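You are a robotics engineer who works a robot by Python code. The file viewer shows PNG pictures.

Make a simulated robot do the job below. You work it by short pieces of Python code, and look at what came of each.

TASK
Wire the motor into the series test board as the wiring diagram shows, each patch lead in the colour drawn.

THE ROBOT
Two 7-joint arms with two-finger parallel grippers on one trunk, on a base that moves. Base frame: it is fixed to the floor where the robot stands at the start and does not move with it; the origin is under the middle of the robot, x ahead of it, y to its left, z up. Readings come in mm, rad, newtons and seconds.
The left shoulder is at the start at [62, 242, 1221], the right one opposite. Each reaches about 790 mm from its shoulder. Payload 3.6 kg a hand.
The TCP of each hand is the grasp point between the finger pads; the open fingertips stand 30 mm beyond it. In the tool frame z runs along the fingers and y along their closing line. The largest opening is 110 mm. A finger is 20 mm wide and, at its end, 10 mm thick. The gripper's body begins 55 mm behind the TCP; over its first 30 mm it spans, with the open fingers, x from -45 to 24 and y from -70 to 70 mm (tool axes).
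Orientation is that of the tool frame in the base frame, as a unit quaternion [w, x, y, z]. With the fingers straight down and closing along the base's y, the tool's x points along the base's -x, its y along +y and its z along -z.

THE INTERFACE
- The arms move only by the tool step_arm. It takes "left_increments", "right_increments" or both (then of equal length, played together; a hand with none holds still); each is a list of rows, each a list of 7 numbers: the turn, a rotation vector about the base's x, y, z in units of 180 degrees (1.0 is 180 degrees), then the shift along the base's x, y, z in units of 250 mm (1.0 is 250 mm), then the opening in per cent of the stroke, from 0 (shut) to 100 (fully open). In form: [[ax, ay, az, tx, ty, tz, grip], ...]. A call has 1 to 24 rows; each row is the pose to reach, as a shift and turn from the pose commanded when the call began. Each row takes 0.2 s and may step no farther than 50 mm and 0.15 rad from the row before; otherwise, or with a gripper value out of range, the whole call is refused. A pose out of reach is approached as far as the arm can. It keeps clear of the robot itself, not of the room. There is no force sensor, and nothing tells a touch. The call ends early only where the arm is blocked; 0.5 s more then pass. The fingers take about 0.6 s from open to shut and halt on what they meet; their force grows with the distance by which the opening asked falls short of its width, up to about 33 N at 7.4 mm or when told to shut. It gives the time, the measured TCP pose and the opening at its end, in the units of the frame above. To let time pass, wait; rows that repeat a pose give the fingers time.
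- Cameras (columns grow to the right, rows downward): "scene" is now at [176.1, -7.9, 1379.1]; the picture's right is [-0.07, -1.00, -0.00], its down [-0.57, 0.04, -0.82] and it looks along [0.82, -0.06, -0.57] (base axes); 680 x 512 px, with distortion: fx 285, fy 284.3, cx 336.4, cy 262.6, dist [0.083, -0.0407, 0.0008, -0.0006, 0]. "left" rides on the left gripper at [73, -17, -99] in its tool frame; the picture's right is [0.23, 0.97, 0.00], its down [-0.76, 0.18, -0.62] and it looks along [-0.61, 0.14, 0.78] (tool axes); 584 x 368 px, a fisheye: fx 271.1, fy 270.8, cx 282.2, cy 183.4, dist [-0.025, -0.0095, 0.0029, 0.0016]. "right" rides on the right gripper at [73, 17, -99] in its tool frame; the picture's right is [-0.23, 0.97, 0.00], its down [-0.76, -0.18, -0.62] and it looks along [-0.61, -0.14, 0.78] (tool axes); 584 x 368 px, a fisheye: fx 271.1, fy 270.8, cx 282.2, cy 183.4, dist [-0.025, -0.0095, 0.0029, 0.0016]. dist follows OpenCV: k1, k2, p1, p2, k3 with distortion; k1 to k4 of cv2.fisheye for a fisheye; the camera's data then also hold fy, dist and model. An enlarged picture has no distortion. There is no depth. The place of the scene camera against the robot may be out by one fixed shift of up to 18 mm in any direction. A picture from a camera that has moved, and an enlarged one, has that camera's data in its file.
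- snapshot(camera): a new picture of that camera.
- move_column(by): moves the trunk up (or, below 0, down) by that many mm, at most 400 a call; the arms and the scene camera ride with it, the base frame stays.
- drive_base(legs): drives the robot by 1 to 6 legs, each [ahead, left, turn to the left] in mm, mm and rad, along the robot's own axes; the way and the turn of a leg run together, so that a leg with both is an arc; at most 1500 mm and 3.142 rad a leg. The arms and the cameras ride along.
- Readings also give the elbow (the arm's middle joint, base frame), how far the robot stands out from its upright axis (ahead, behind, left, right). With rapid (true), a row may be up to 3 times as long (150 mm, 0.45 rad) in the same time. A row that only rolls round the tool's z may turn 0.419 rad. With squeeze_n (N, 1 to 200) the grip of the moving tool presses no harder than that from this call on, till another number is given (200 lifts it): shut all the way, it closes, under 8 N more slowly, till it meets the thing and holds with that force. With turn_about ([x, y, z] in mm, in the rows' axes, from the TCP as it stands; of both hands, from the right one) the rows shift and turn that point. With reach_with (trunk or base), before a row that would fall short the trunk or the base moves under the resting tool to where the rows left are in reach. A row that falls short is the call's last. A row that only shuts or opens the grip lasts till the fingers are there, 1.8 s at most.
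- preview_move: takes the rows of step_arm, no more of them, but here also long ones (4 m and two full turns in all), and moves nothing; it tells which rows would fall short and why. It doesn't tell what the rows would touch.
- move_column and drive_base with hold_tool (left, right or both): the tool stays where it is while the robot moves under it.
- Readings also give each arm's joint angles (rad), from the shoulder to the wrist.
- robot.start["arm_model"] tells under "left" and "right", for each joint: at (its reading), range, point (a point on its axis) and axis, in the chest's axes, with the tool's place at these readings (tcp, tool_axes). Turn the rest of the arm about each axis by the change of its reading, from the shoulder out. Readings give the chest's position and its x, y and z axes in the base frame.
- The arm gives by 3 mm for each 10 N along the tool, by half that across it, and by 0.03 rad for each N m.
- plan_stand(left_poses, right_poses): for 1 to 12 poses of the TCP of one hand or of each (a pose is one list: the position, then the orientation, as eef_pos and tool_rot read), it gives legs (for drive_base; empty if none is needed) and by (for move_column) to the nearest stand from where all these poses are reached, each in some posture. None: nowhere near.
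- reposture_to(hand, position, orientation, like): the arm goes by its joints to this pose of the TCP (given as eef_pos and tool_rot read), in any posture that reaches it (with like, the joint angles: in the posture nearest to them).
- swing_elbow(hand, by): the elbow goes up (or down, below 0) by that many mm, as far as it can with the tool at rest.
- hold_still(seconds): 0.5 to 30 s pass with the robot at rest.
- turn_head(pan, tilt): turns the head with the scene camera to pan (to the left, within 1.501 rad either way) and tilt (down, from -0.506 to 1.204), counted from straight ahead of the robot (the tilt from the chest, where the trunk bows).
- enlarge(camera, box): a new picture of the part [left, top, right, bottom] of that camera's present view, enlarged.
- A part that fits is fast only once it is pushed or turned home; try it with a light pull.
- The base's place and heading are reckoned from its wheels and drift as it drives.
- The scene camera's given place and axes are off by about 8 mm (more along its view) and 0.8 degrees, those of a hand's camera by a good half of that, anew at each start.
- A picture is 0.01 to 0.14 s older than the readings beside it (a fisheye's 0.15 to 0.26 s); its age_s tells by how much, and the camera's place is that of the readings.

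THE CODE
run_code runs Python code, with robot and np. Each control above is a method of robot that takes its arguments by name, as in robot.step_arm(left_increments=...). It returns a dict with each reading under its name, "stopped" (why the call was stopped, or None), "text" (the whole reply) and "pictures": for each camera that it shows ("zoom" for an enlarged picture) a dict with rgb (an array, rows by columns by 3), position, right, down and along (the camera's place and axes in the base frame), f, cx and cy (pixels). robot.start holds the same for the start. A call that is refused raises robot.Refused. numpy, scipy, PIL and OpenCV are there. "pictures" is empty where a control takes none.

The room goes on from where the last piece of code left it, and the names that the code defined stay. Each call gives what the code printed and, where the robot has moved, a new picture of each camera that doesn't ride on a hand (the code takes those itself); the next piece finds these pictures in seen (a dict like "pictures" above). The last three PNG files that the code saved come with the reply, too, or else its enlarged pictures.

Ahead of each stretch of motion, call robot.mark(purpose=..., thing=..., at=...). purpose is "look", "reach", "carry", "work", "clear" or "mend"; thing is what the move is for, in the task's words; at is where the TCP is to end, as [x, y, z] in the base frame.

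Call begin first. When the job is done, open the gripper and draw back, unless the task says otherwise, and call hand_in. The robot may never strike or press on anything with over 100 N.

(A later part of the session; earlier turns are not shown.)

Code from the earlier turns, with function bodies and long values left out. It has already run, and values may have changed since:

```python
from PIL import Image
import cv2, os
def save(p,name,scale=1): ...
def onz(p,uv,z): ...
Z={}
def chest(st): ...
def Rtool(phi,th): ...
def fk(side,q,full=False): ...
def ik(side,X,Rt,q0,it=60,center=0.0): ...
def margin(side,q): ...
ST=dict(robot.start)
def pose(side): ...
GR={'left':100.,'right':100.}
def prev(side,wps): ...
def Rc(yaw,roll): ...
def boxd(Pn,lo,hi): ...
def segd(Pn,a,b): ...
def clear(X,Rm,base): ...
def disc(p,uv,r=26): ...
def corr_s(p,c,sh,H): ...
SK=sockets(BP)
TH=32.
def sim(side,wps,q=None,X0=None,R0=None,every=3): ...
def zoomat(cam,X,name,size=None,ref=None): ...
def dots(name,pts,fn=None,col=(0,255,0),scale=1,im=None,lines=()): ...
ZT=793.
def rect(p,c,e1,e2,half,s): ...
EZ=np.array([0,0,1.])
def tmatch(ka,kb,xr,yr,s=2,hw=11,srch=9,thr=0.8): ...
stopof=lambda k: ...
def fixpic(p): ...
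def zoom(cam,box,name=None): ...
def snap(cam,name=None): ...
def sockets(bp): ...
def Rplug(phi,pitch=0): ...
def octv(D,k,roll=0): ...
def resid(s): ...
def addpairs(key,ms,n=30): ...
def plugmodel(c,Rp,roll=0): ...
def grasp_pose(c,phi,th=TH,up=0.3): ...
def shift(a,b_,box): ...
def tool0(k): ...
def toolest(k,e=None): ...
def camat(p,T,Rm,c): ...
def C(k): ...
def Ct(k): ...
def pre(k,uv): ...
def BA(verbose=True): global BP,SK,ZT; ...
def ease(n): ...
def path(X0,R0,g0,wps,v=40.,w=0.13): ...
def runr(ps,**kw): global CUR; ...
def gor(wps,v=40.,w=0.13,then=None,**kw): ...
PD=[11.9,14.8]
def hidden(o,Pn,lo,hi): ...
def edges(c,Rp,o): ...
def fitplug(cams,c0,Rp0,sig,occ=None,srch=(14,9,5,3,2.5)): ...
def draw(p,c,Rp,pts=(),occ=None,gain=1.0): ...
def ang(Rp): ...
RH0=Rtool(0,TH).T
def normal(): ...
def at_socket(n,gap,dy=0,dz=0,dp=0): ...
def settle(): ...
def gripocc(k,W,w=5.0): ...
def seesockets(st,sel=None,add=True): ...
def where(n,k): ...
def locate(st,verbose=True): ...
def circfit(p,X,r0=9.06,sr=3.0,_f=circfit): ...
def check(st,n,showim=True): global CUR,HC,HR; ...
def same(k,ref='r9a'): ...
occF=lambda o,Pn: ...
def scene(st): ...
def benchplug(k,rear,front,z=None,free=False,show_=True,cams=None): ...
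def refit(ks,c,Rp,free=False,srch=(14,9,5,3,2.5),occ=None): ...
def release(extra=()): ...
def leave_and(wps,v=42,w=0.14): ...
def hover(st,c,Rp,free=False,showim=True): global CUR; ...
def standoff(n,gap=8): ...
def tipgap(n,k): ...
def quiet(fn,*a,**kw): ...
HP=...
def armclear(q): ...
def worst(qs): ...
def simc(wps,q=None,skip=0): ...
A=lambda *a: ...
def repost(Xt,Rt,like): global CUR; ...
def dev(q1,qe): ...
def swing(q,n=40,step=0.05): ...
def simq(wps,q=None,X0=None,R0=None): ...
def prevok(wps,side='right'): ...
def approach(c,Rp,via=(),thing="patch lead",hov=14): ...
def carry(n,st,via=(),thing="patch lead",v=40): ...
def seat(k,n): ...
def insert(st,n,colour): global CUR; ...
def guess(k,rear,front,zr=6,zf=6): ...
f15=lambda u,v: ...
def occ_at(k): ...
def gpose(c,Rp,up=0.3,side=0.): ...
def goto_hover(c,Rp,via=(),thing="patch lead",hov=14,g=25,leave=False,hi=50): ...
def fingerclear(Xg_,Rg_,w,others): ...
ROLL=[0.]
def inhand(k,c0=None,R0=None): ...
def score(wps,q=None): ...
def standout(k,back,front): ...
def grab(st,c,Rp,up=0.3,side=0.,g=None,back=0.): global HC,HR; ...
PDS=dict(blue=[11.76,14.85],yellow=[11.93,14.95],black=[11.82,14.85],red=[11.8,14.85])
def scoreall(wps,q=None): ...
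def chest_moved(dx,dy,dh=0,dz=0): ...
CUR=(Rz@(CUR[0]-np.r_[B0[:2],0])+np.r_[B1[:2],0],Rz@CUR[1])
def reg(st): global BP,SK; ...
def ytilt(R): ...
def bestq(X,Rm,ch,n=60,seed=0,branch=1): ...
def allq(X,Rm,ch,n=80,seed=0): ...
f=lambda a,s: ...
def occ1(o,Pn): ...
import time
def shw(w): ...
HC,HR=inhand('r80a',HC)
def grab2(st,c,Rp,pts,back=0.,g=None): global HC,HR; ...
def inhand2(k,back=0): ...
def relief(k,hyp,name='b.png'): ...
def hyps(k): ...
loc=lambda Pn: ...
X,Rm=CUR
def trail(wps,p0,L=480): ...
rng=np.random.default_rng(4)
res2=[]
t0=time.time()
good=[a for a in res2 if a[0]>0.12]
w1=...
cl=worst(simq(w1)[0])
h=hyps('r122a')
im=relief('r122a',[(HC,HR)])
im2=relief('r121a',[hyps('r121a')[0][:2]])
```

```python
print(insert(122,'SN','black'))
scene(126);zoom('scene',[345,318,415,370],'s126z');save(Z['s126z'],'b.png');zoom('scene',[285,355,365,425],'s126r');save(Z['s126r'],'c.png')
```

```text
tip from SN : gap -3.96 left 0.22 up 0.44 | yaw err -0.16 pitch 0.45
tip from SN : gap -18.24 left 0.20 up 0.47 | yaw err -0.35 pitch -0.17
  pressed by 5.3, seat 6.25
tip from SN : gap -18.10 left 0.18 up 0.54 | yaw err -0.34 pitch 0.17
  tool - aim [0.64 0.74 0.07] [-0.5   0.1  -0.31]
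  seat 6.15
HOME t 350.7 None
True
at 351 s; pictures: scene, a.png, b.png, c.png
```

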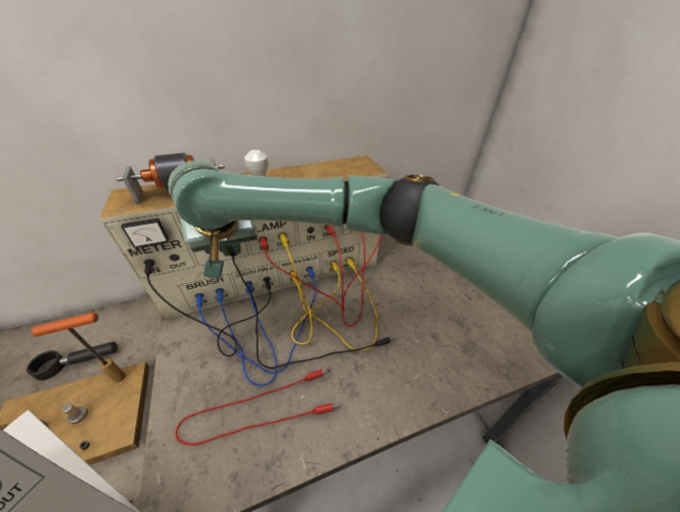

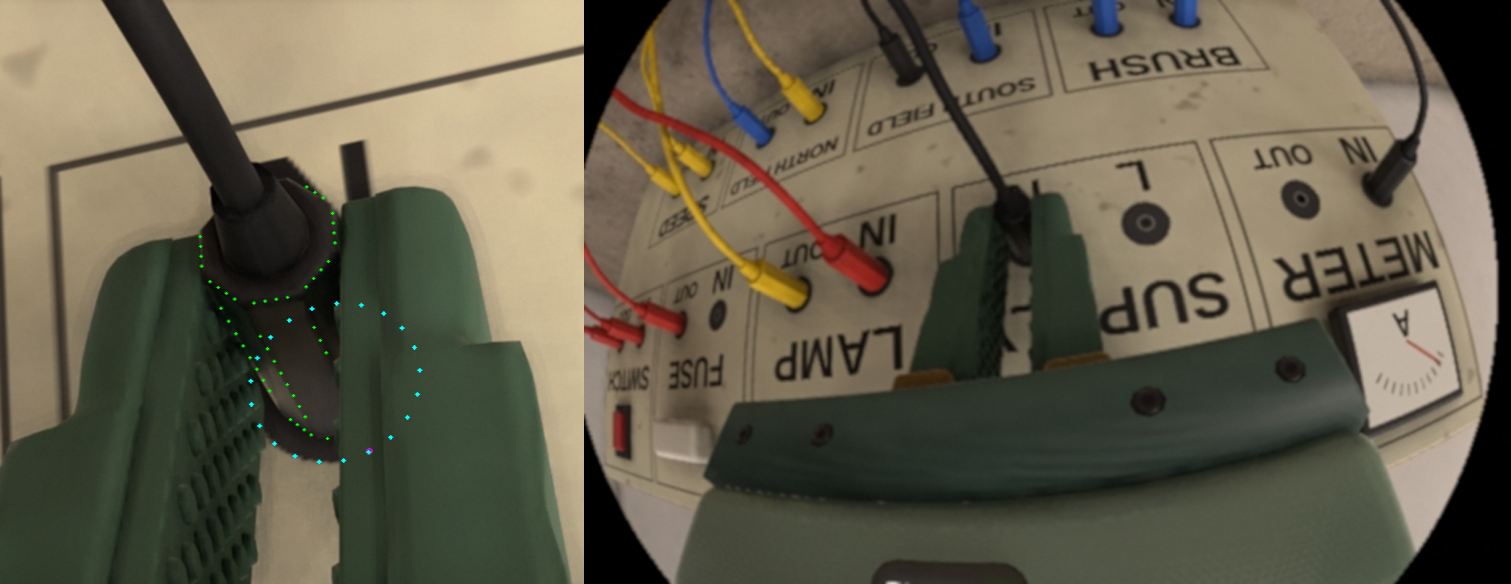

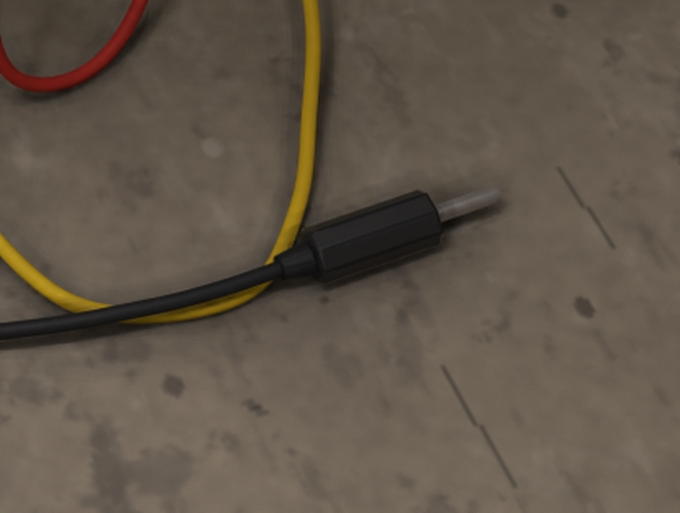

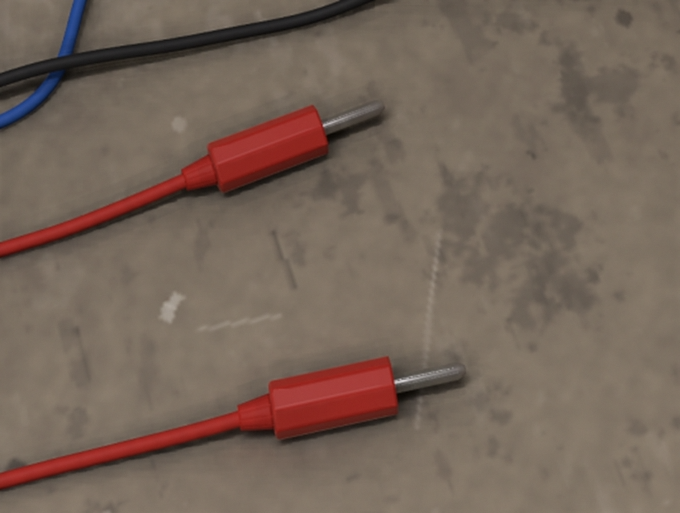

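```python
PD[:]=PDS['black'];kc,KR=benchplug('s126z',(320,254),(434,217))
for px in [(311,100),(307,160),(300,205),(290,237)]: print((KR.T@(onz(C('s126z'),px,ZT+2)-kc)).round(1))
PD[:]=PDS['red'];r1,RR1=benchplug('s126r',(218,167),(320,130));r2,RR2=benchplug('s126r',(276,409),(393,385))
ch=chest(ST)
for nm,(c_,R_) in dict(K2=(kc,KR),r1=(r1,RR1),r2=(r2,RR2)).items():
    X_,Rr_=gpose(c_,R_);print(nm)
    for k,(m,q,e) in sorted(allq(X_,Rr_,ch,50).items()): print('  ',k,round(m,2),q.round(2).tolist(),e.round())
X,Rm=CUR;Xk,Rk=gpose(kc,KR)
sim('right',[(X-40*Rm[:,2],Rm,25),(A(660,130,1010),Rtool(-15,TH),25),(Xk+[0,20,110],Rk,25),(Xk,Rk,25)],every=3)
```

```text
plug [580.45 -65.87 805.55] above bench 6.00 yaw,pitch,roll [-85.99  -0.05  -1.69] rms 0.43
[ 4.9 40.5 -2.8]
[-3.2 25.5 -3.2]
[-9.9 15.  -3.6]
[-15.7   8.1  -3.8]
plug [545.94  92.86 805.55] above bench 6.00 yaw,pitch,roll [-83.36   0.02   0.44] rms 0.32
plug [479.65  90.92 805.55] above bench 6.00 yaw,pitch,roll [-93.41  -0.    -0.15] rms 0.30
K2
   (-1, 1, -1, -1) 0.4 [0.86, 0.91, -1.27, 1.87, 1.81, -2.46, -2.44] [ 500. -220. 1066.]
   (-1, 1, 1, 1) 0.26 [0.22, -0.14, 0.17, 1.87, 0.28, -2.59, 2.55] [302. -17. 913.]
   (1, -1, -1, -1) 0.36 [1.55, 0.84, -2.17, 1.87, -2.5, 1.81, -0.58] [ 558. -178. 1170.]
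   (1, 1, -1, -1) 0.14 [0.65, 0.84, -0.99, 1.87, 2.67, 2.72, -1.55] [ 474. -219. 1032.]
   (1, 1, 1, -1) 0.19 [0.24, -0.21, 0.23, 1.87, 1.33, 2.48, -2.67] [297.   2. 917.]
r1
   (-1, 1, -1, -1) 0.39 [1.15, 0.46, -1.59, 1.64, 2.03, -2.47, -2.18] [ 539.  -71. 1068.]
   (-1, 1, -1, 1) 0.0 [0.31, -0.4, -0.06, 1.64, 0.13, -2.64, 2.83] [285.  68. 942.]
   (1, -1, -1, -1) 0.46 [1.52, 0.36, -2.1, 1.64, -2.33, 1.89, -0.48] [ 567.  -29. 1153.]
   (1, 1, -1, -1) 0.04 [0.98, 0.44, -1.36, 1.64, 2.76, 2.82, -1.36] [ 516.  -78. 1032.]
r2
   (-1, 1, -1, -1) 0.41 [1.15, 0.45, -1.65, 1.76, 2.15, -2.45, -1.85] [ 537.  -69. 1064.]
   (1, -1, -1, -1) 0.51 [1.47, 0.36, -2.06, 1.76, -2.29, 1.92, -0.2] [ 564.  -30. 1139.]
[ 697.  167. 1019.] [1.45, 0.63, -1.38, 1.79, 1.56, -2.11, 2.35] True [ 571. -110. 1160.]
[646. 102. 998.] [1.6, 0.73, -1.65, 2.0, 1.8, -2.25, 2.98] True [ 571. -139. 1192.]
[621.  52. 977.] [2.25, 0.44, -2.57, 1.97, 1.97, -1.42, 3.0] False [ 549.  -75. 1350.]
[596.   2. 955.] [2.17, 0.6, -2.57, 1.83, 2.16, -1.5, 3.0] False [ 558. -119. 1319.]
[579. -38. 900.] [1.98, 0.71, -2.57, 1.68, 2.15, -1.44, 3.0] False [ 567. -146. 1265.]
[579. -50. 831.] [1.78, 0.66, -2.57, 1.55, 2.05, -1.31, 3.0] False [ 574. -130. 1216.]
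at 351 s; pictures: none, as the robot has not moved
```

```python
rng=np.random.default_rng(5);res=[];t0=time.time()
def sweep(qa,qe,n=21):
    Q=[qa+(qe-qa)*t for t in np.linspace(0,1,n)];return Q,np.array([ch[0]+ch[1]@fk('right',q)[0] for q in Q])
while time.time()-t0<25:
    S=A(rng.uniform(630,690),rng.uniform(20,170),rng.uniform(1000,1050));RS=Rtool(rng.uniform(-10,10),rng.uniform(20,32))
    E=Xk+[rng.uniform(-10,20),rng.uniform(-10,30),rng.uniform(110,170)]
    qs_,ok=simq([(X-40*Rm[:,2],Rm,25),(S,RS,25)]);qa=qs_[-1]
    qe,ok2=ik('right',ch[1].T@(E-ch[0]),ch[1].T@Rk,[1.55,0.9,-2.0,2.0,-2.4,1.9,-0.58],center=0.05)
    if not(ok and ok2) or margin('right',qa)<0.1: continue
    Q,P=sweep(qa,qe,13);w=worst(Q);res.append((min(w['board'],w['card'],w['bench']-40),S,RS,E,qa,qe,w,P))
res.sort(key=lambda a:-a[0]);print(len(res))
for s,S,RS,E,qa,qe,w,P in res[:4]: print(s,shw([(S,RS)]),E.round(),qa.round(2).tolist(),qe.round(2).tolist(),w,'\n    ',P[::2].round().tolist())
```

```text
283
89 [([630.0, 49.0, 1017.0], [9.0, 31.0])] [584. -42. 981.] [1.34, 1.12, -1.31, 2.32, 1.5, -1.91, 2.07] [1.93, 0.95, -2.13, 2.1, -2.43, 2.18, -0.83] {'board': 96, 'bench': 129, 'rwall': 320, 'bwall': 261, 'card': 105, 'T': 225} 
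     [[630.0, 49.0, 1017.0], [663.0, 147.0, 1072.0], [618.0, 225.0, 1136.0], [518.0, 242.0, 1126.0], [464.0, 179.0, 1036.0], [508.0, 65.0, 966.0], [584.0, -42.0, 981.0]]
87 [([632.0, 99.0, 1032.0], [1.0, 32.0])] [574. -57. 991.] [1.47, 0.9, -1.4, 2.21, 1.64, -2.13, 2.39] [1.97, 1.01, -2.15, 2.17, -2.45, 2.21, -0.84] {'board': 95, 'bench': 140, 'rwall': 348, 'bwall': 260, 'card': 87, 'T': 204} 
     [[632.0, 99.0, 1032.0], [662.0, 186.0, 1077.0], [620.0, 257.0, 1145.0], [517.0, 265.0, 1140.0], [462.0, 190.0, 1049.0], [505.0, 62.0, 976.0], [574.0, -57.0, 991.0]]
85 [([640.0, 95.0, 1038.0], [-9.0, 31.0])] [576. -52. 995.] [1.56, 0.86, -1.48, 2.15, 1.76, -2.21, 2.61] [1.98, 0.99, -2.14, 2.16, -2.44, 2.22, -0.85] {'board': 85, 'bench': 144, 'rwall': 352, 'bwall': 247, 'card': 91, 'T': 203} 
     [[640.0, 95.0, 1039.0], [674.0, 182.0, 1076.0], [640.0, 260.0, 1144.0], [535.0, 274.0, 1145.0], [471.0, 200.0, 1056.0], [509.0, 69.0, 981.0], [576.0, -52.0, 995.0]]
84 [([634.0, 160.0, 1041.0], [-10.0, 31.0])] [576. -49. 976.] [1.62, 0.64, -1.54, 2.0, 1.81, -2.24, 2.72] [1.92, 0.97, -2.14, 2.14, -2.45, 2.17, -0.81] {'board': 84, 'bench': 127, 'rwall': 357, 'bwall': 248, 'card': 85, 'T': 161} 
     [[634.0, 160.0, 1041.0], [668.0, 236.0, 1070.0], [638.0, 302.0, 1131.0], [537.0, 305.0, 1130.0], [474.0, 220.0, 1042.0], [511.0, 80.0, 966.0], [576.0, -49.0, 976.0]]
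at 351 s; pictures: none, as the robot has not moved
```

```python
s,S,RS,E,qa,qe,w,P=res[0];PD[:]=PDS['black']
w2=[(Xk+[0,8,50],Rk,18),(Xk+[0,0,14],Rk,18,18)];simc(w2,q=qe)
assert prevok([(X-40*Rm[:,2],Rm,25),(S,RS,18)])
robot.mark(purpose='clear',thing='black plug in SUPPLY N',at=S.round().tolist())
leave_and([(S,RS,18)])
assert not ST['stopped']
robot.mark(purpose='reach',thing='black patch lead, second plug',at=Xk.round().tolist())
repost(E,Rk,qe)
simc(w2)
if not ST['stopped'] and ST['right_joint angles'][5]>0 and prevok(w2):
    gor(w2,v=40,w=0.14);settle()
    c,Rp=hover(127,kc,KR)
```

```text
rows 7 ok True margin 0.34 end [1.57, 0.86, -2.15, 1.91, -2.52, 1.86, -0.61] {'board': 168, 'bench': 15, 'rwall': 367, 'bwall': 333, 'card': 260, 'T': 318}
every row is in reach
right t 353.7 tcp [ 629.5   49.6 1017.6] yaw 8.5 tilt 30.4 roll 0.1 w 20.2 q [1.33, 1.11, -1.3, 2.31, 1.5, -1.92, 2.07] elbow [518.8, -254.4, 1167.0] chest [141.7, 129.9, 1221.3]
   reading - aim [-0.66  0.33  0.52] [ 0.03  0.32 -0.1 ]
reposture [ 1.92  0.94 -2.13  2.09 -2.43  2.17 -0.83] True {'board': 96, 'bench': 127, 'rwall': 321, 'bwall': 261, 'card': 103, 'T': 225}
right t 358.8 tcp [582.7 -42.4 982.2] yaw -86.1 tilt 32.0 roll -0.1 w 20.2 q [1.95, 0.94, -2.15, 2.09, -2.4, 2.15, -0.81] elbow [548.8, -207.6, 1256.9] chest [139.8, 130.8, 1221.0]
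rows 7 ok True margin 0.35 end [1.57, 0.86, -2.15, 1.89, -2.51, 1.85, -0.61] {'board': 168, 'bench': 15, 'rwall': 370, 'bwall': 332, 'card': 261, 'T': 318}
every row is in reach
right t 360.6 tcp [580.2 -50.9 845.4] yaw -86.0 tilt 31.9 roll -0.0 w 20.2 q [1.57, 0.86, -2.15, 1.9, -2.51, 1.86, -0.61] elbow [553.8, -184.1, 1178.3] chest [140.2, 131.0, 1221.0]
   reading - aim [ 0.86 -0.89  0.11] [ 0.05  0.04 -0.06]
  tool - aim [ 0.57  0.07 -0.04] [-0.01  0.12 -0.11]
plug [580.51 -64.87 805.5 ] above bench 5.94 yaw,pitch,roll [-85.31   0.27  -0.71] rms 0.53 moved [ 0.05  0.99 -0.06]
at 361 s; pictures: scene, a.png
```

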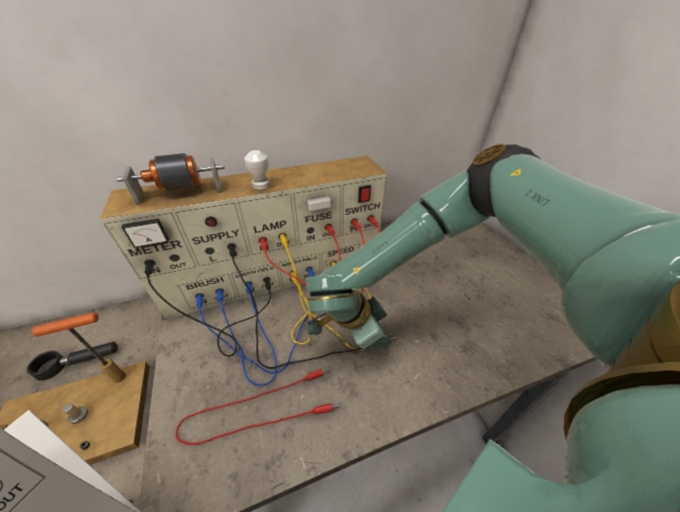

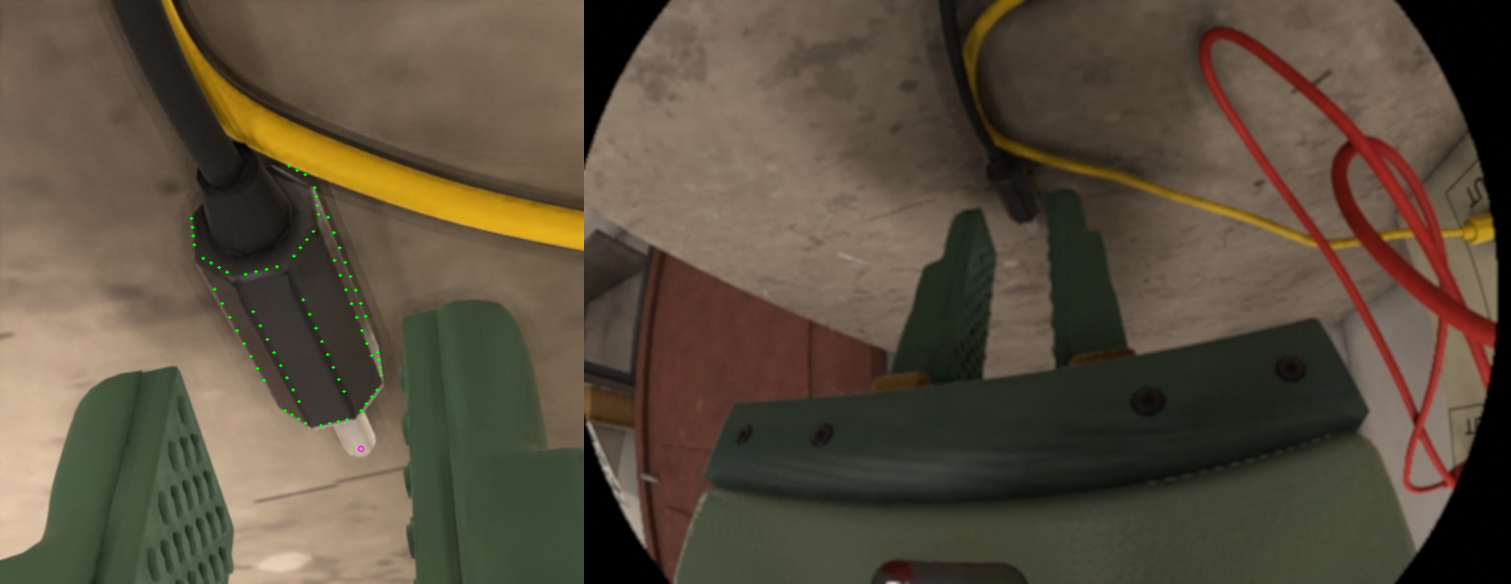

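```python
Rp=Rplug(ang(Rp)[0]);g=GR['right'];ROLL[0]=0
pts=[(-4,-3,9),(-4,-3,3),(-4,-3.2,0.3),(-3,-8.5,0.1),(1.2,-8,0.1),(1.5,-8,0.1)]
ps=[(*gpose(c-b*Rp[:,0],Rp,u,s),g) for b,s,u in pts]
quiet(runr,ps+[(ps[-1][0],ps[-1][1],0)])
print('grip',ST['right_width'],'reading - aim',pose('right')[0]-CUR[0],ST['stopped'])
k='r128';snap('right',k);zoomat('right',CUR[0]+30*CUR[1][:,2],k+'a',ref=Z[k]);HC,HR=inhand2(k+'a',1.5)
Image.fromarray(np.hstack([draw(Ct(k+'a'),HC,HR,occ=occF,gain=1.8),cv2.resize(Z[k]['rgb'],(927,584),interpolation=cv2.INTER_CUBIC)])).save('a.png')
```

```text
grip 11.0 reading - aim [ 0.99 -0.11  1.26] None
[([-0.5, 0.0, 30.9], -1.1, 0.58), ([-0.5, 0.0, 30.9], -1.2, 0.59), ([-0.2, 0.0, 30.5], -1.4, 0.64)]
at 363 s; pictures: scene, a.png
```

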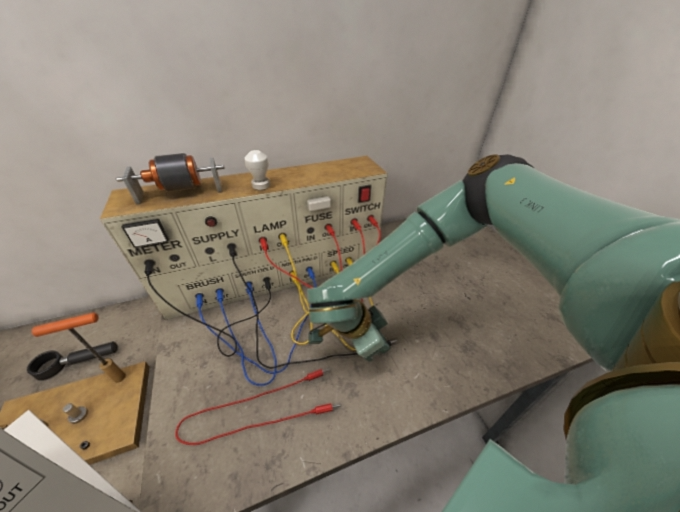

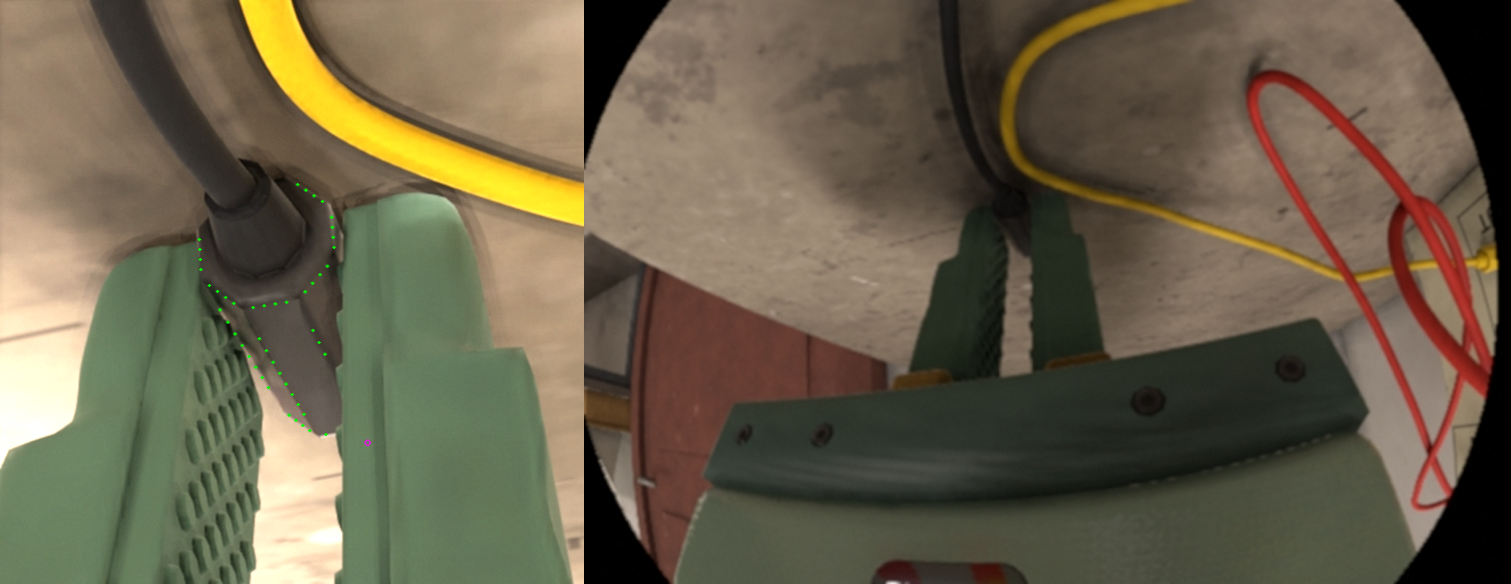

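```python
X,Rm=CUR;best=None
for v in ([(A(575,0,965),Rtool(-70,28),0),(A(620,200,1025),Rtool(-25,30),0)],[(A(580,10,970),Rtool(-65,24),0),(A(630,220,1025),Rtool(-20,28),0)],[(A(590,30,980),Rtool(-70,TH),0),(A(640,230,1025),Rtool(-25,TH),0)]):
    w=[(X+[0,0,35],Rm,0,22)]+v+standoff('MO');m,q=scoreall(w);print(m,q.round(2),worst(simq(w)[0][2:]))
    if best is None or m>best[0]+0.05: best=(m,v)
print(carry('MO',129,via=best[1],thing='black patch lead'))
```

```text
0.33 [ 1.8   0.13 -1.99  1.16 -2.31  1.39 -1.97] {'board': 35, 'bench': 70, 'rwall': 385, 'bwall': 200, 'card': 95, 'T': 76}
0.33 [ 1.8   0.13 -1.99  1.16 -2.31  1.39 -1.97] {'board': 35, 'bench': 67, 'rwall': 383, 'bwall': 200, 'card': 100, 'T': 76}
0.33 [ 1.8   0.13 -1.99  1.16 -2.31  1.39 -1.97] {'board': 35, 'bench': 66, 'rwall': 395, 'bwall': 200, 'card': 94, 'T': 76}
rows 19 ok True margin 0.33 end [1.79, 0.13, -1.99, 1.15, -2.31, 1.38, -1.98] {'board': 33, 'bench': 69, 'rwall': 385, 'bwall': 197, 'card': 98, 'T': 76}
every row is in reach
right t 366.8 tcp [725.  318.4 993.3] yaw 4.5 tilt 33.1 roll 0.1 w 11.0 q [1.79, 0.13, -1.98, 1.17, -2.33, 1.4, -1.97] elbow [555.1, 40.4, 1238.2] chest [142.0, 129.8, 1220.8]
   reading - aim [-0.6  -1.71 -1.8 ] [ 0.11  0.02 -0.02]
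in hand [-0.41  0.03 30.87] yaw,pitch,roll [0.36 0.2  2.54] rms 0.64 tip [-28.46   0.23  48.26]
  located by 7 sockets [-1.47  0.09  0.58] [ 0.02  0.02 -0.01] rms 0.37
tip from MO : gap 9.33 left -0.51 up 0.53 | yaw err -0.10 pitch 1.44
  tool - aim [-1.24 -0.59 -0.35] [ 0.1  -0.09 -0.06]
True
at 367 s; pictures: scene, a.png
```

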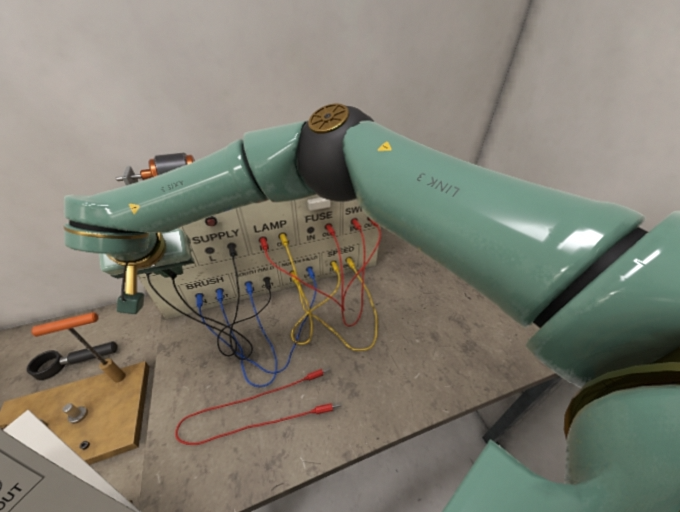

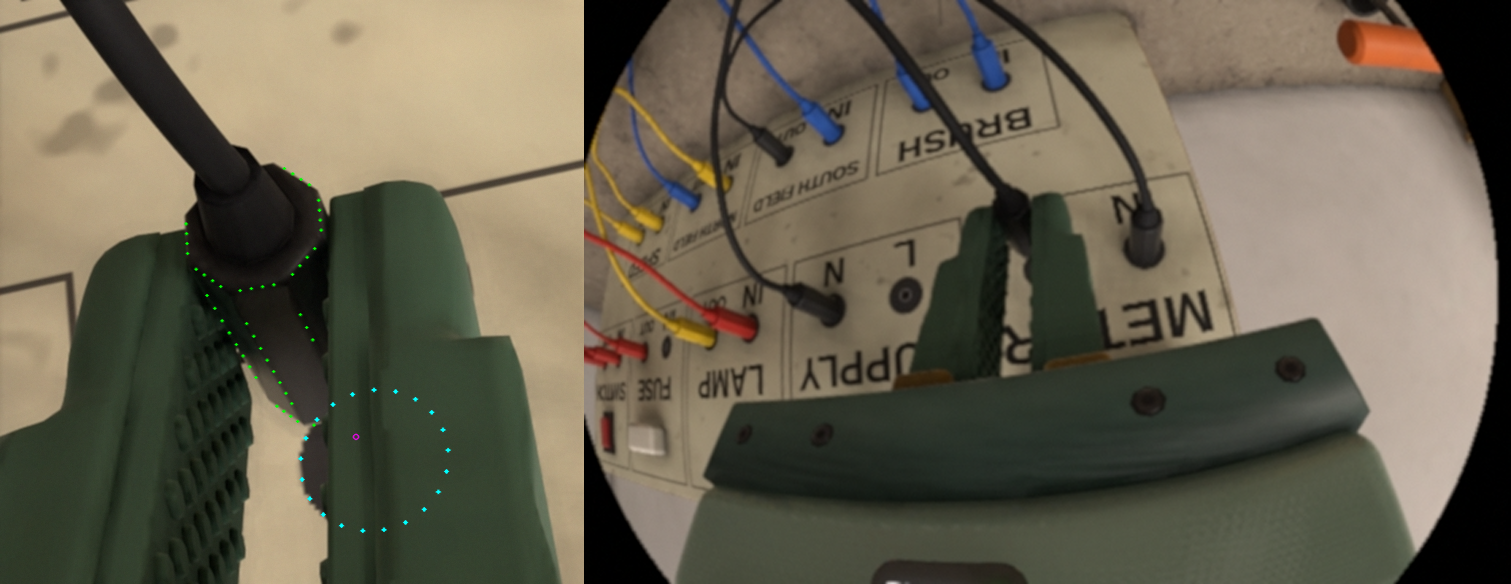

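```python
p=C('s62q0');im=p['rgb'].copy();nb=normal();lf=np.cross(EZ,nb);M0=(SK['MI']+SK['MO'])/2
def onpanel(p,uv,d):
    a=onz(p,uv,0)-p['position'];t=((M0-d*nb-p['position'])@nb)/(a@nb);P_=p['position']+t*a-M0;return np.round([P_@lf,P_[2]],1)
save(p,'a.png')
Xh,Rh=at_socket('MO',-18);Pn=Xh+HP@Rh.T-M0;print(np.round(np.c_[-Pn@nb,Pn@lf,Pn[:,2]][[0,1,4,6,12,14,13,15]],1))
```

```text
[[  7.5 -47.    5.8]
 [  7.2   3.    5.8]
 [ 42.3 -83.8  84.4]
 [ 41.5  40.2  84.4]
 [ 20.9 -37.9  93.9]
 [ 20.7  -5.9  93.9]
 [ 40.9 -37.8 126.2]
 [ 40.7  -5.8 126.2]]
at 367 s; pictures: a.png
```

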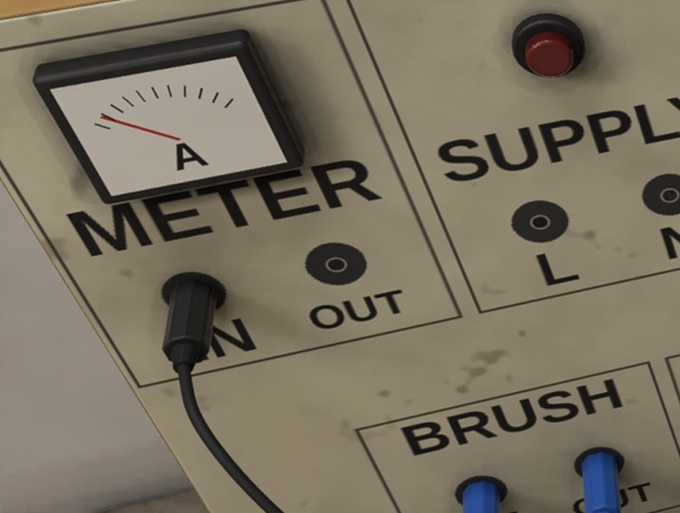

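```python
print(insert(129,'MO','black'))
scene(133);zoom('scene',[285,355,365,425],'s133r');save(Z['s133r'],'b.png')
```

```text
tip from MO : gap -4.81 left -0.00 up 0.32 | yaw err 0.04 pitch -0.08
tip from MO : gap -17.70 left 0.10 up 0.34 | yaw err -0.14 pitch -0.86
  pressed by 5.2, seat 6.20
tip from MO : gap -17.59 left 0.12 up 0.48 | yaw err -0.02 pitch -0.45
  tool - aim [0.57 0.23 0.11] [-0.16  0.33  0.01]
  seat 6.15
HOME t 371.1 None
True
at 371 s; pictures: scene, a.png, b.png
```

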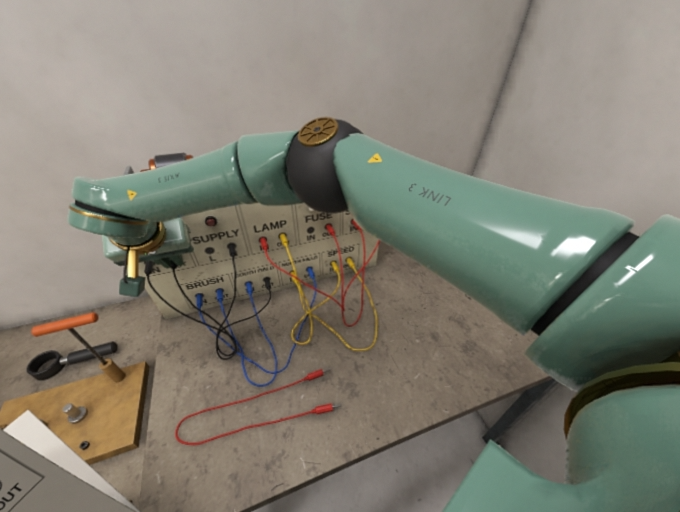

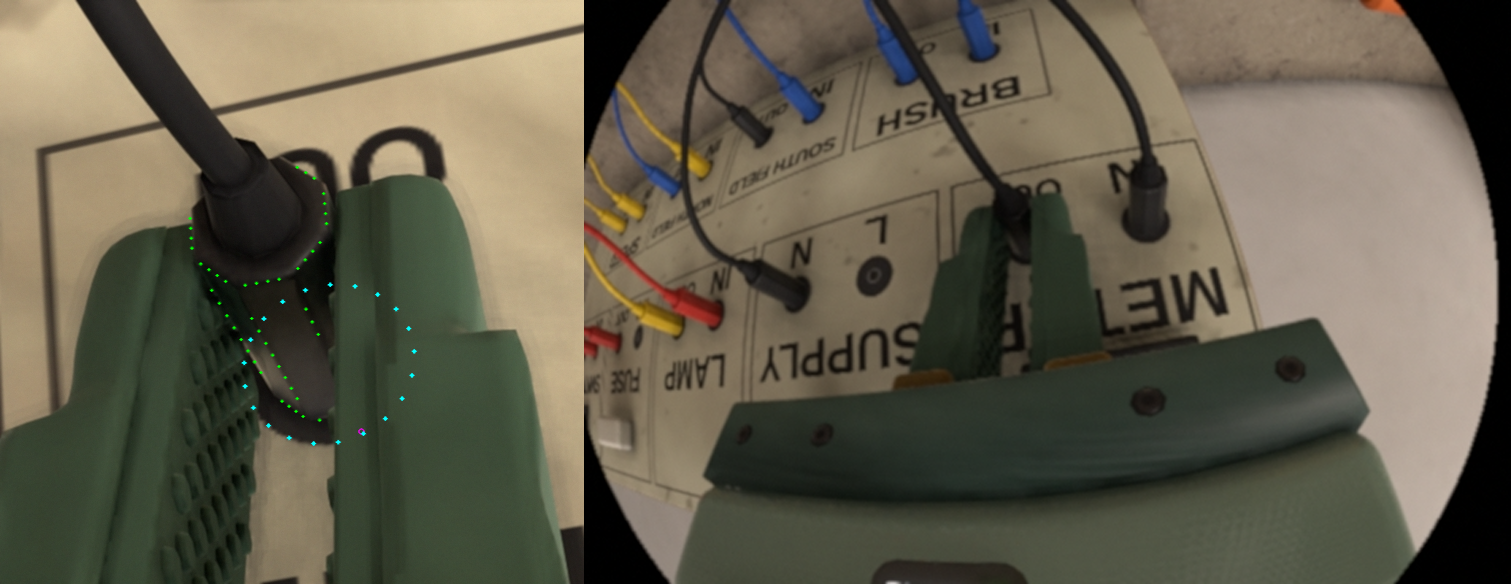

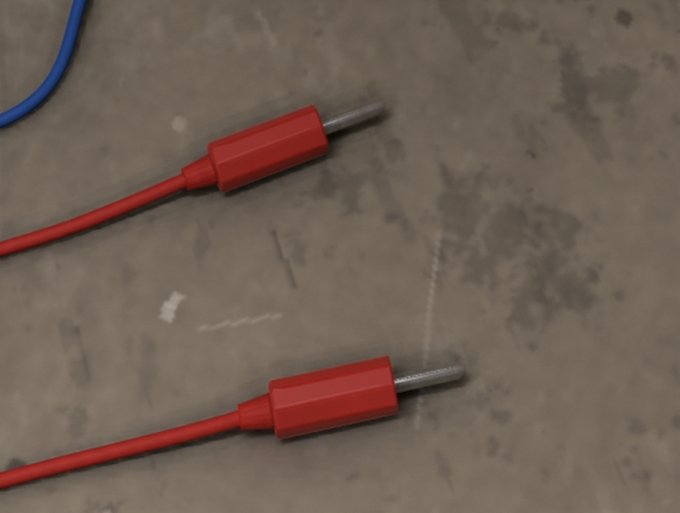

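```python
PD[:]=PDS['red']
ok=goto_hover(r1,RR1,via=[(A(640,250,1020),Rtool(-20,TH),25),(A(560,140,950),Rtool(-72,TH),25)],thing='third red patch lead',leave=True)
print(ok)
if ok: c,Rp=hover(134,r1,RR1)
```

```text
rows 17 ok True margin 0.50 end [1.53, 0.38, -2.07, 1.67, -2.36, 1.94, -0.51] {'board': 69, 'bench': 14, 'rwall': 535, 'bwall': 234, 'card': 84, 'T': 113}
every row is in reach
right t 375.3 tcp [544.9 107.4 846.9] yaw -83.2 tilt 32.3 roll 0.1 w 27.0 q [1.49, 0.4, -2.01, 1.67, -2.43, 2.02, -0.56] elbow [565.4, -38.0, 1150.3] chest [141.9, 130.5, 1221.1]
   reading - aim [ 0.8  -1.25  1.6 ] [-0.24 -0.1   0.13]
True
  tool - aim [ 0.68 -0.42  1.24] [-0.25 -0.09  0.2 ]
plug [546.56  93.34 806.23] above bench 6.68 yaw,pitch,roll [-83.74  -1.04   2.25] rms 0.44 moved [0.62 0.48 0.68]
at 376 s; pictures: scene, a.png
```

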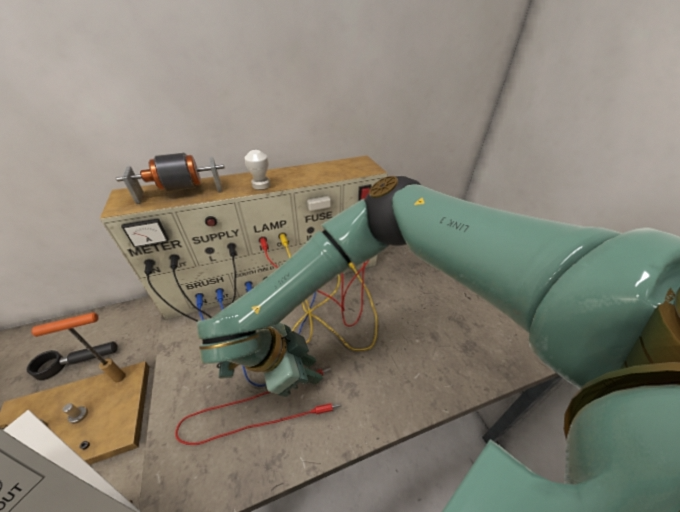

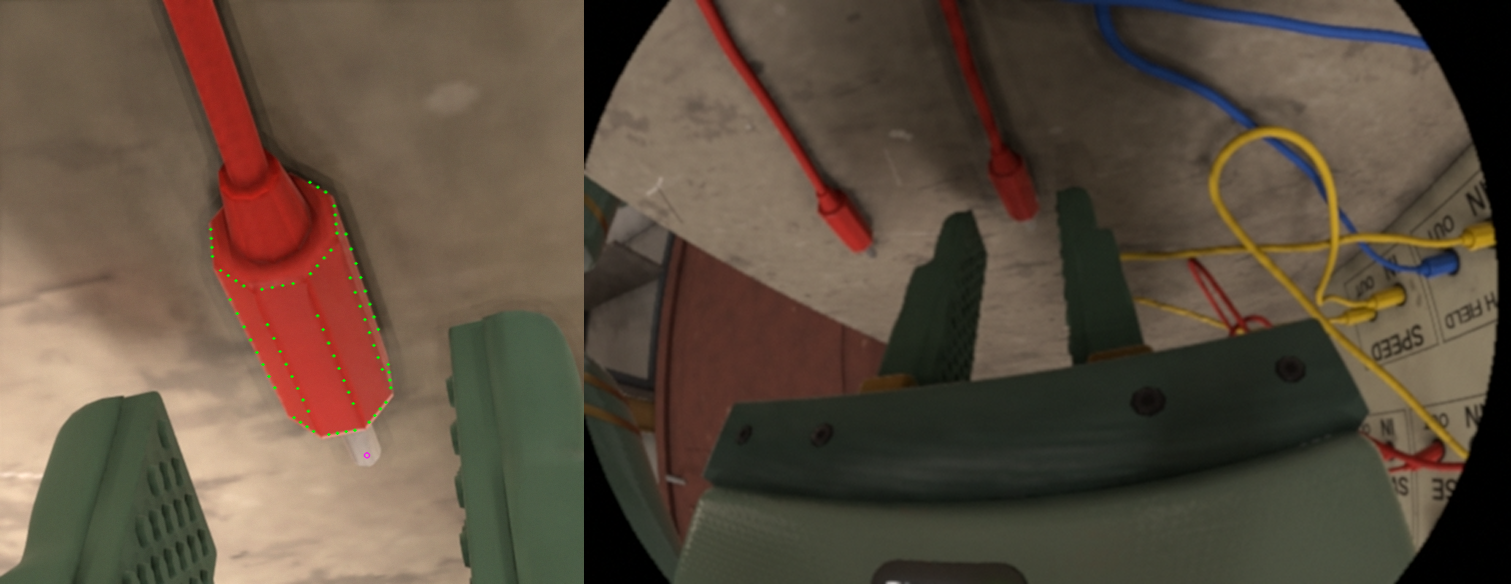

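```python
Rp=Rplug(ang(Rp)[0])
ok=grab2(135,c,Rp,[(9,0),(3,0),(0.2,0),(-0.2,0)],back=1.2);print(ok)
if ok and HC[2]<32.8: print(carry('SL',136,via=[(A(575,160,970),Rtool(-55,TH),0),(A(635,230,1018),Rtool(-18,TH),0)],thing='third red patch lead'))
```

```text
grip 10.6 reading - aim [ 1.4  -0.54 -1.07] None
[([-2.9, 0.0, 31.1], 0.8, 0.44), ([-2.8, 0.0, 31.0], 0.7, 0.46), ([-0.9, 0.0, 30.0], 3.9, 0.48)]
True
rows 18 ok True margin 0.45 end [1.85, 0.33, -2.03, 1.41, -2.32, 1.36, -1.93] {'board': 35, 'bench': 61, 'rwall': 539, 'bwall': 199, 'card': 88, 'T': 126}
every row is in reach
right t 381.1 tcp [730.1 255.  994.3] yaw 4.7 tilt 31.0 roll 0.1 w 10.7 q [1.84, 0.34, -2.0, 1.41, -2.33, 1.38, -1.94] elbow [570.8, -19.4, 1250.6] chest [142.0, 131.3, 1220.6]
   reading - aim [ 0.13  0.88 -0.27] [0.11 0.26 0.12]
in hand [-2.78  0.03 30.94] yaw,pitch,roll [0.33 0.73 0.81] rms 0.47 tip [-30.99   0.22  48.07]
  located by 9 sockets [-1.38  0.04  0.47] [ 0.    0.03 -0.01] rms 0.33
tip from SL : gap 8.94 left 1.80 up -1.41 | yaw err -0.00 pitch -0.27
  tool - aim [-0.84  1.7  -1.28] [ 0.08  0.25 -0.01]
True
at 382 s; pictures: scene, a.png
```

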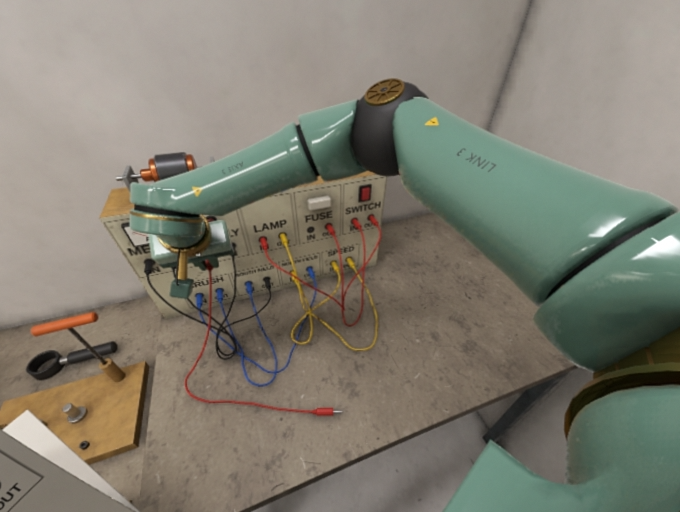

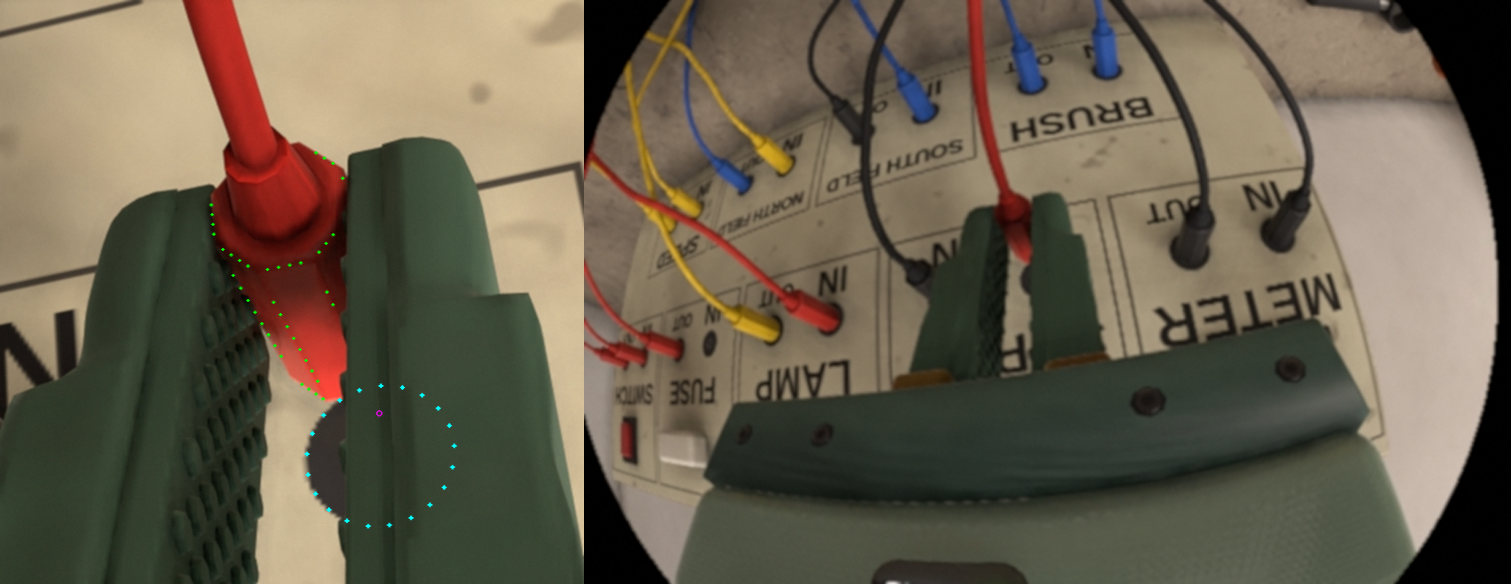

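```python
print(insert(136,'SL','red'))
scene(140);zoom('scene',[290,385,360,438],'s140r');save(Z['s140r'],'b.png')
```

```text
tip from SL : gap -5.02 left 0.59 up 0.87 | yaw err 0.12 pitch 0.34
tip from SL : gap -17.98 left 0.42 up 0.82 | yaw err 0.12 pitch -0.23
  pressed by 5.7, seat 6.25
tip from SL : gap -17.99 left 0.40 up 0.83 | yaw err 0.09 pitch 0.19
  tool - aim [0.59 0.39 0.4 ] [-0.07  0.2   0.1 ]
  seat 6.15
HOME t 385.3 None
True
at 385 s; pictures: scene, a.png, b.png
```

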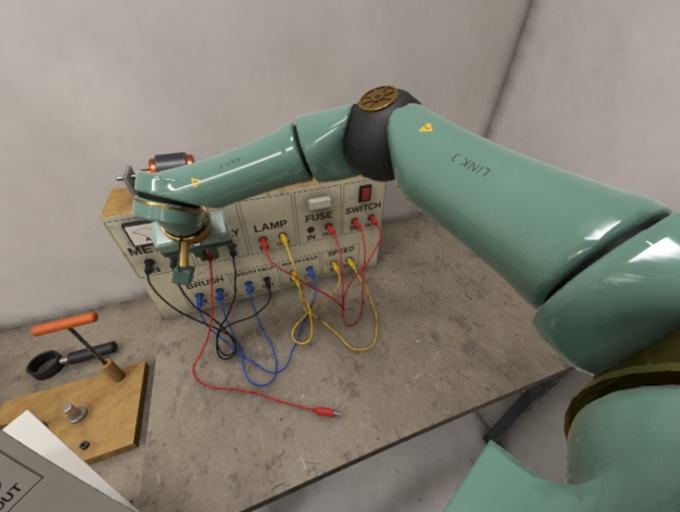

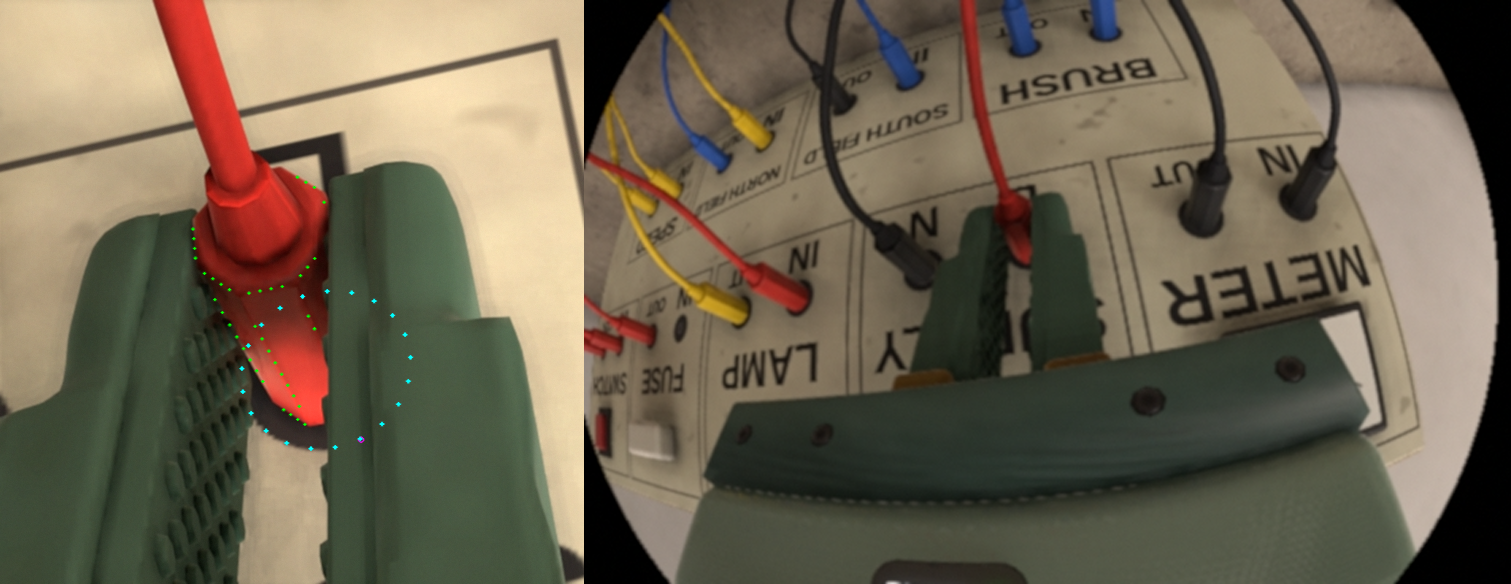

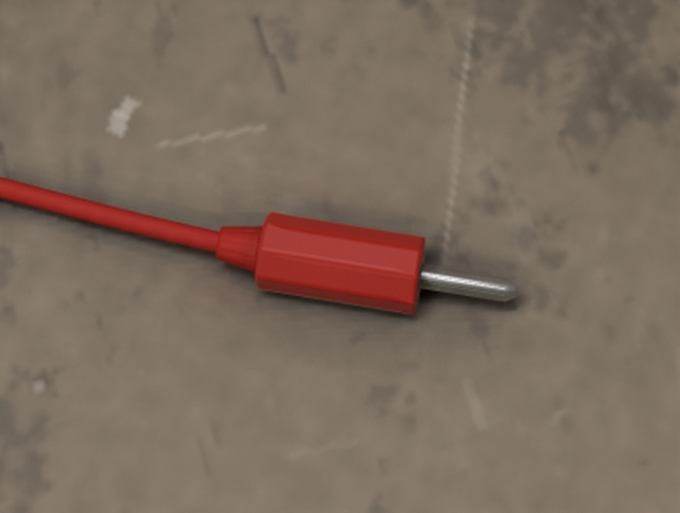

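```python
c,Rp=benchplug('s140r',(263,251),(420,275))
X,Rm=CUR;ch=chest(ST);Xg_,Rg_=gpose(c,Rp)
via=[(A(625,200,1020),Rtool(-30,TH),25),(A(510,120,950),Rtool(-95,TH),25)]
q1=simc([(X-40*Rm[:,2],Rm,25)]+via+[(Xg_+[0,0,50],Rg_,25),(Xg_,Rg_,25)],skip=2)
for v in ([(A(540,90,960),Rtool(-85,TH),0),(A(640,50,1020),Rtool(-35,TH),0)],[(A(560,100,970),Rtool(-75,28),0),(A(650,70,1020),Rtool(-25,28),0)]):
    simc([(Xg_+[0,0,35],Rg_,0)]+v+standoff('FI'),q=q1,skip=2)
```

```text
plug [474.15  90.61 805.55] above bench 6.00 yaw,pitch,roll [-114.13   -0.08   -0.09] rms 0.43
rows 20 ok True margin 0.50 end [1.37, 0.45, -1.91, 1.7, -2.25, 1.97, -0.04] {'board': 64, 'bench': 1, 'rwall': 504, 'bwall': 229, 'card': 87, 'T': 151}
rows 22 ok True margin 0.32 end [1.93, 1.0, -2.08, 1.85, -2.45, 1.28, -2.09] {'board': 35, 'bench': 74, 'rwall': 336, 'bwall': 199, 'card': 128, 'T': 216}
rows 22 ok True margin 0.35 end [1.93, 1.0, -2.08, 1.85, -2.45, 1.28, -2.09] {'board': 35, 'bench': 67, 'rwall': 336, 'bwall': 199, 'card': 127, 'T': 213}
at 385 s; pictures: none, as the robot has not moved
```

```python
ok=goto_hover(c,Rp,via=via,thing='third red patch lead, second plug',leave=True)
print(ok)
if ok: c,Rp=hover(141,c,Rp)
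```

```text
rows 21 ok True margin 0.50 end [1.4, 0.46, -1.9, 1.73, -2.24, 1.99, -0.03] {'board': 63, 'bench': 15, 'rwall': 508, 'bwall': 228, 'card': 87, 'T': 150}
every row is in reach
right t 390.3 tcp [480.7 104.4 844.7] yaw -114.4 tilt 31.9 roll 0.0 w 26.7 q [1.33, 0.48, -1.81, 1.73, -2.35, 2.09, -0.09] elbow [556.1, -72.5, 1109.8] chest [141.8, 129.8, 1220.6]
   reading - aim [ 0.05 -0.72 -0.59] [ 0.08 -0.04 -0.25]
True
  tool - aim [ 0.77 -0.4  -0.21] [ 0.01  0.07 -0.24]
plug [474.49  91.71 806.08] above bench 6.53 yaw,pitch,roll [-114.61   -0.76    1.29] rms 0.45 moved [0.34 1.1  0.53]
at 391 s; pictures: scene, a.png
```

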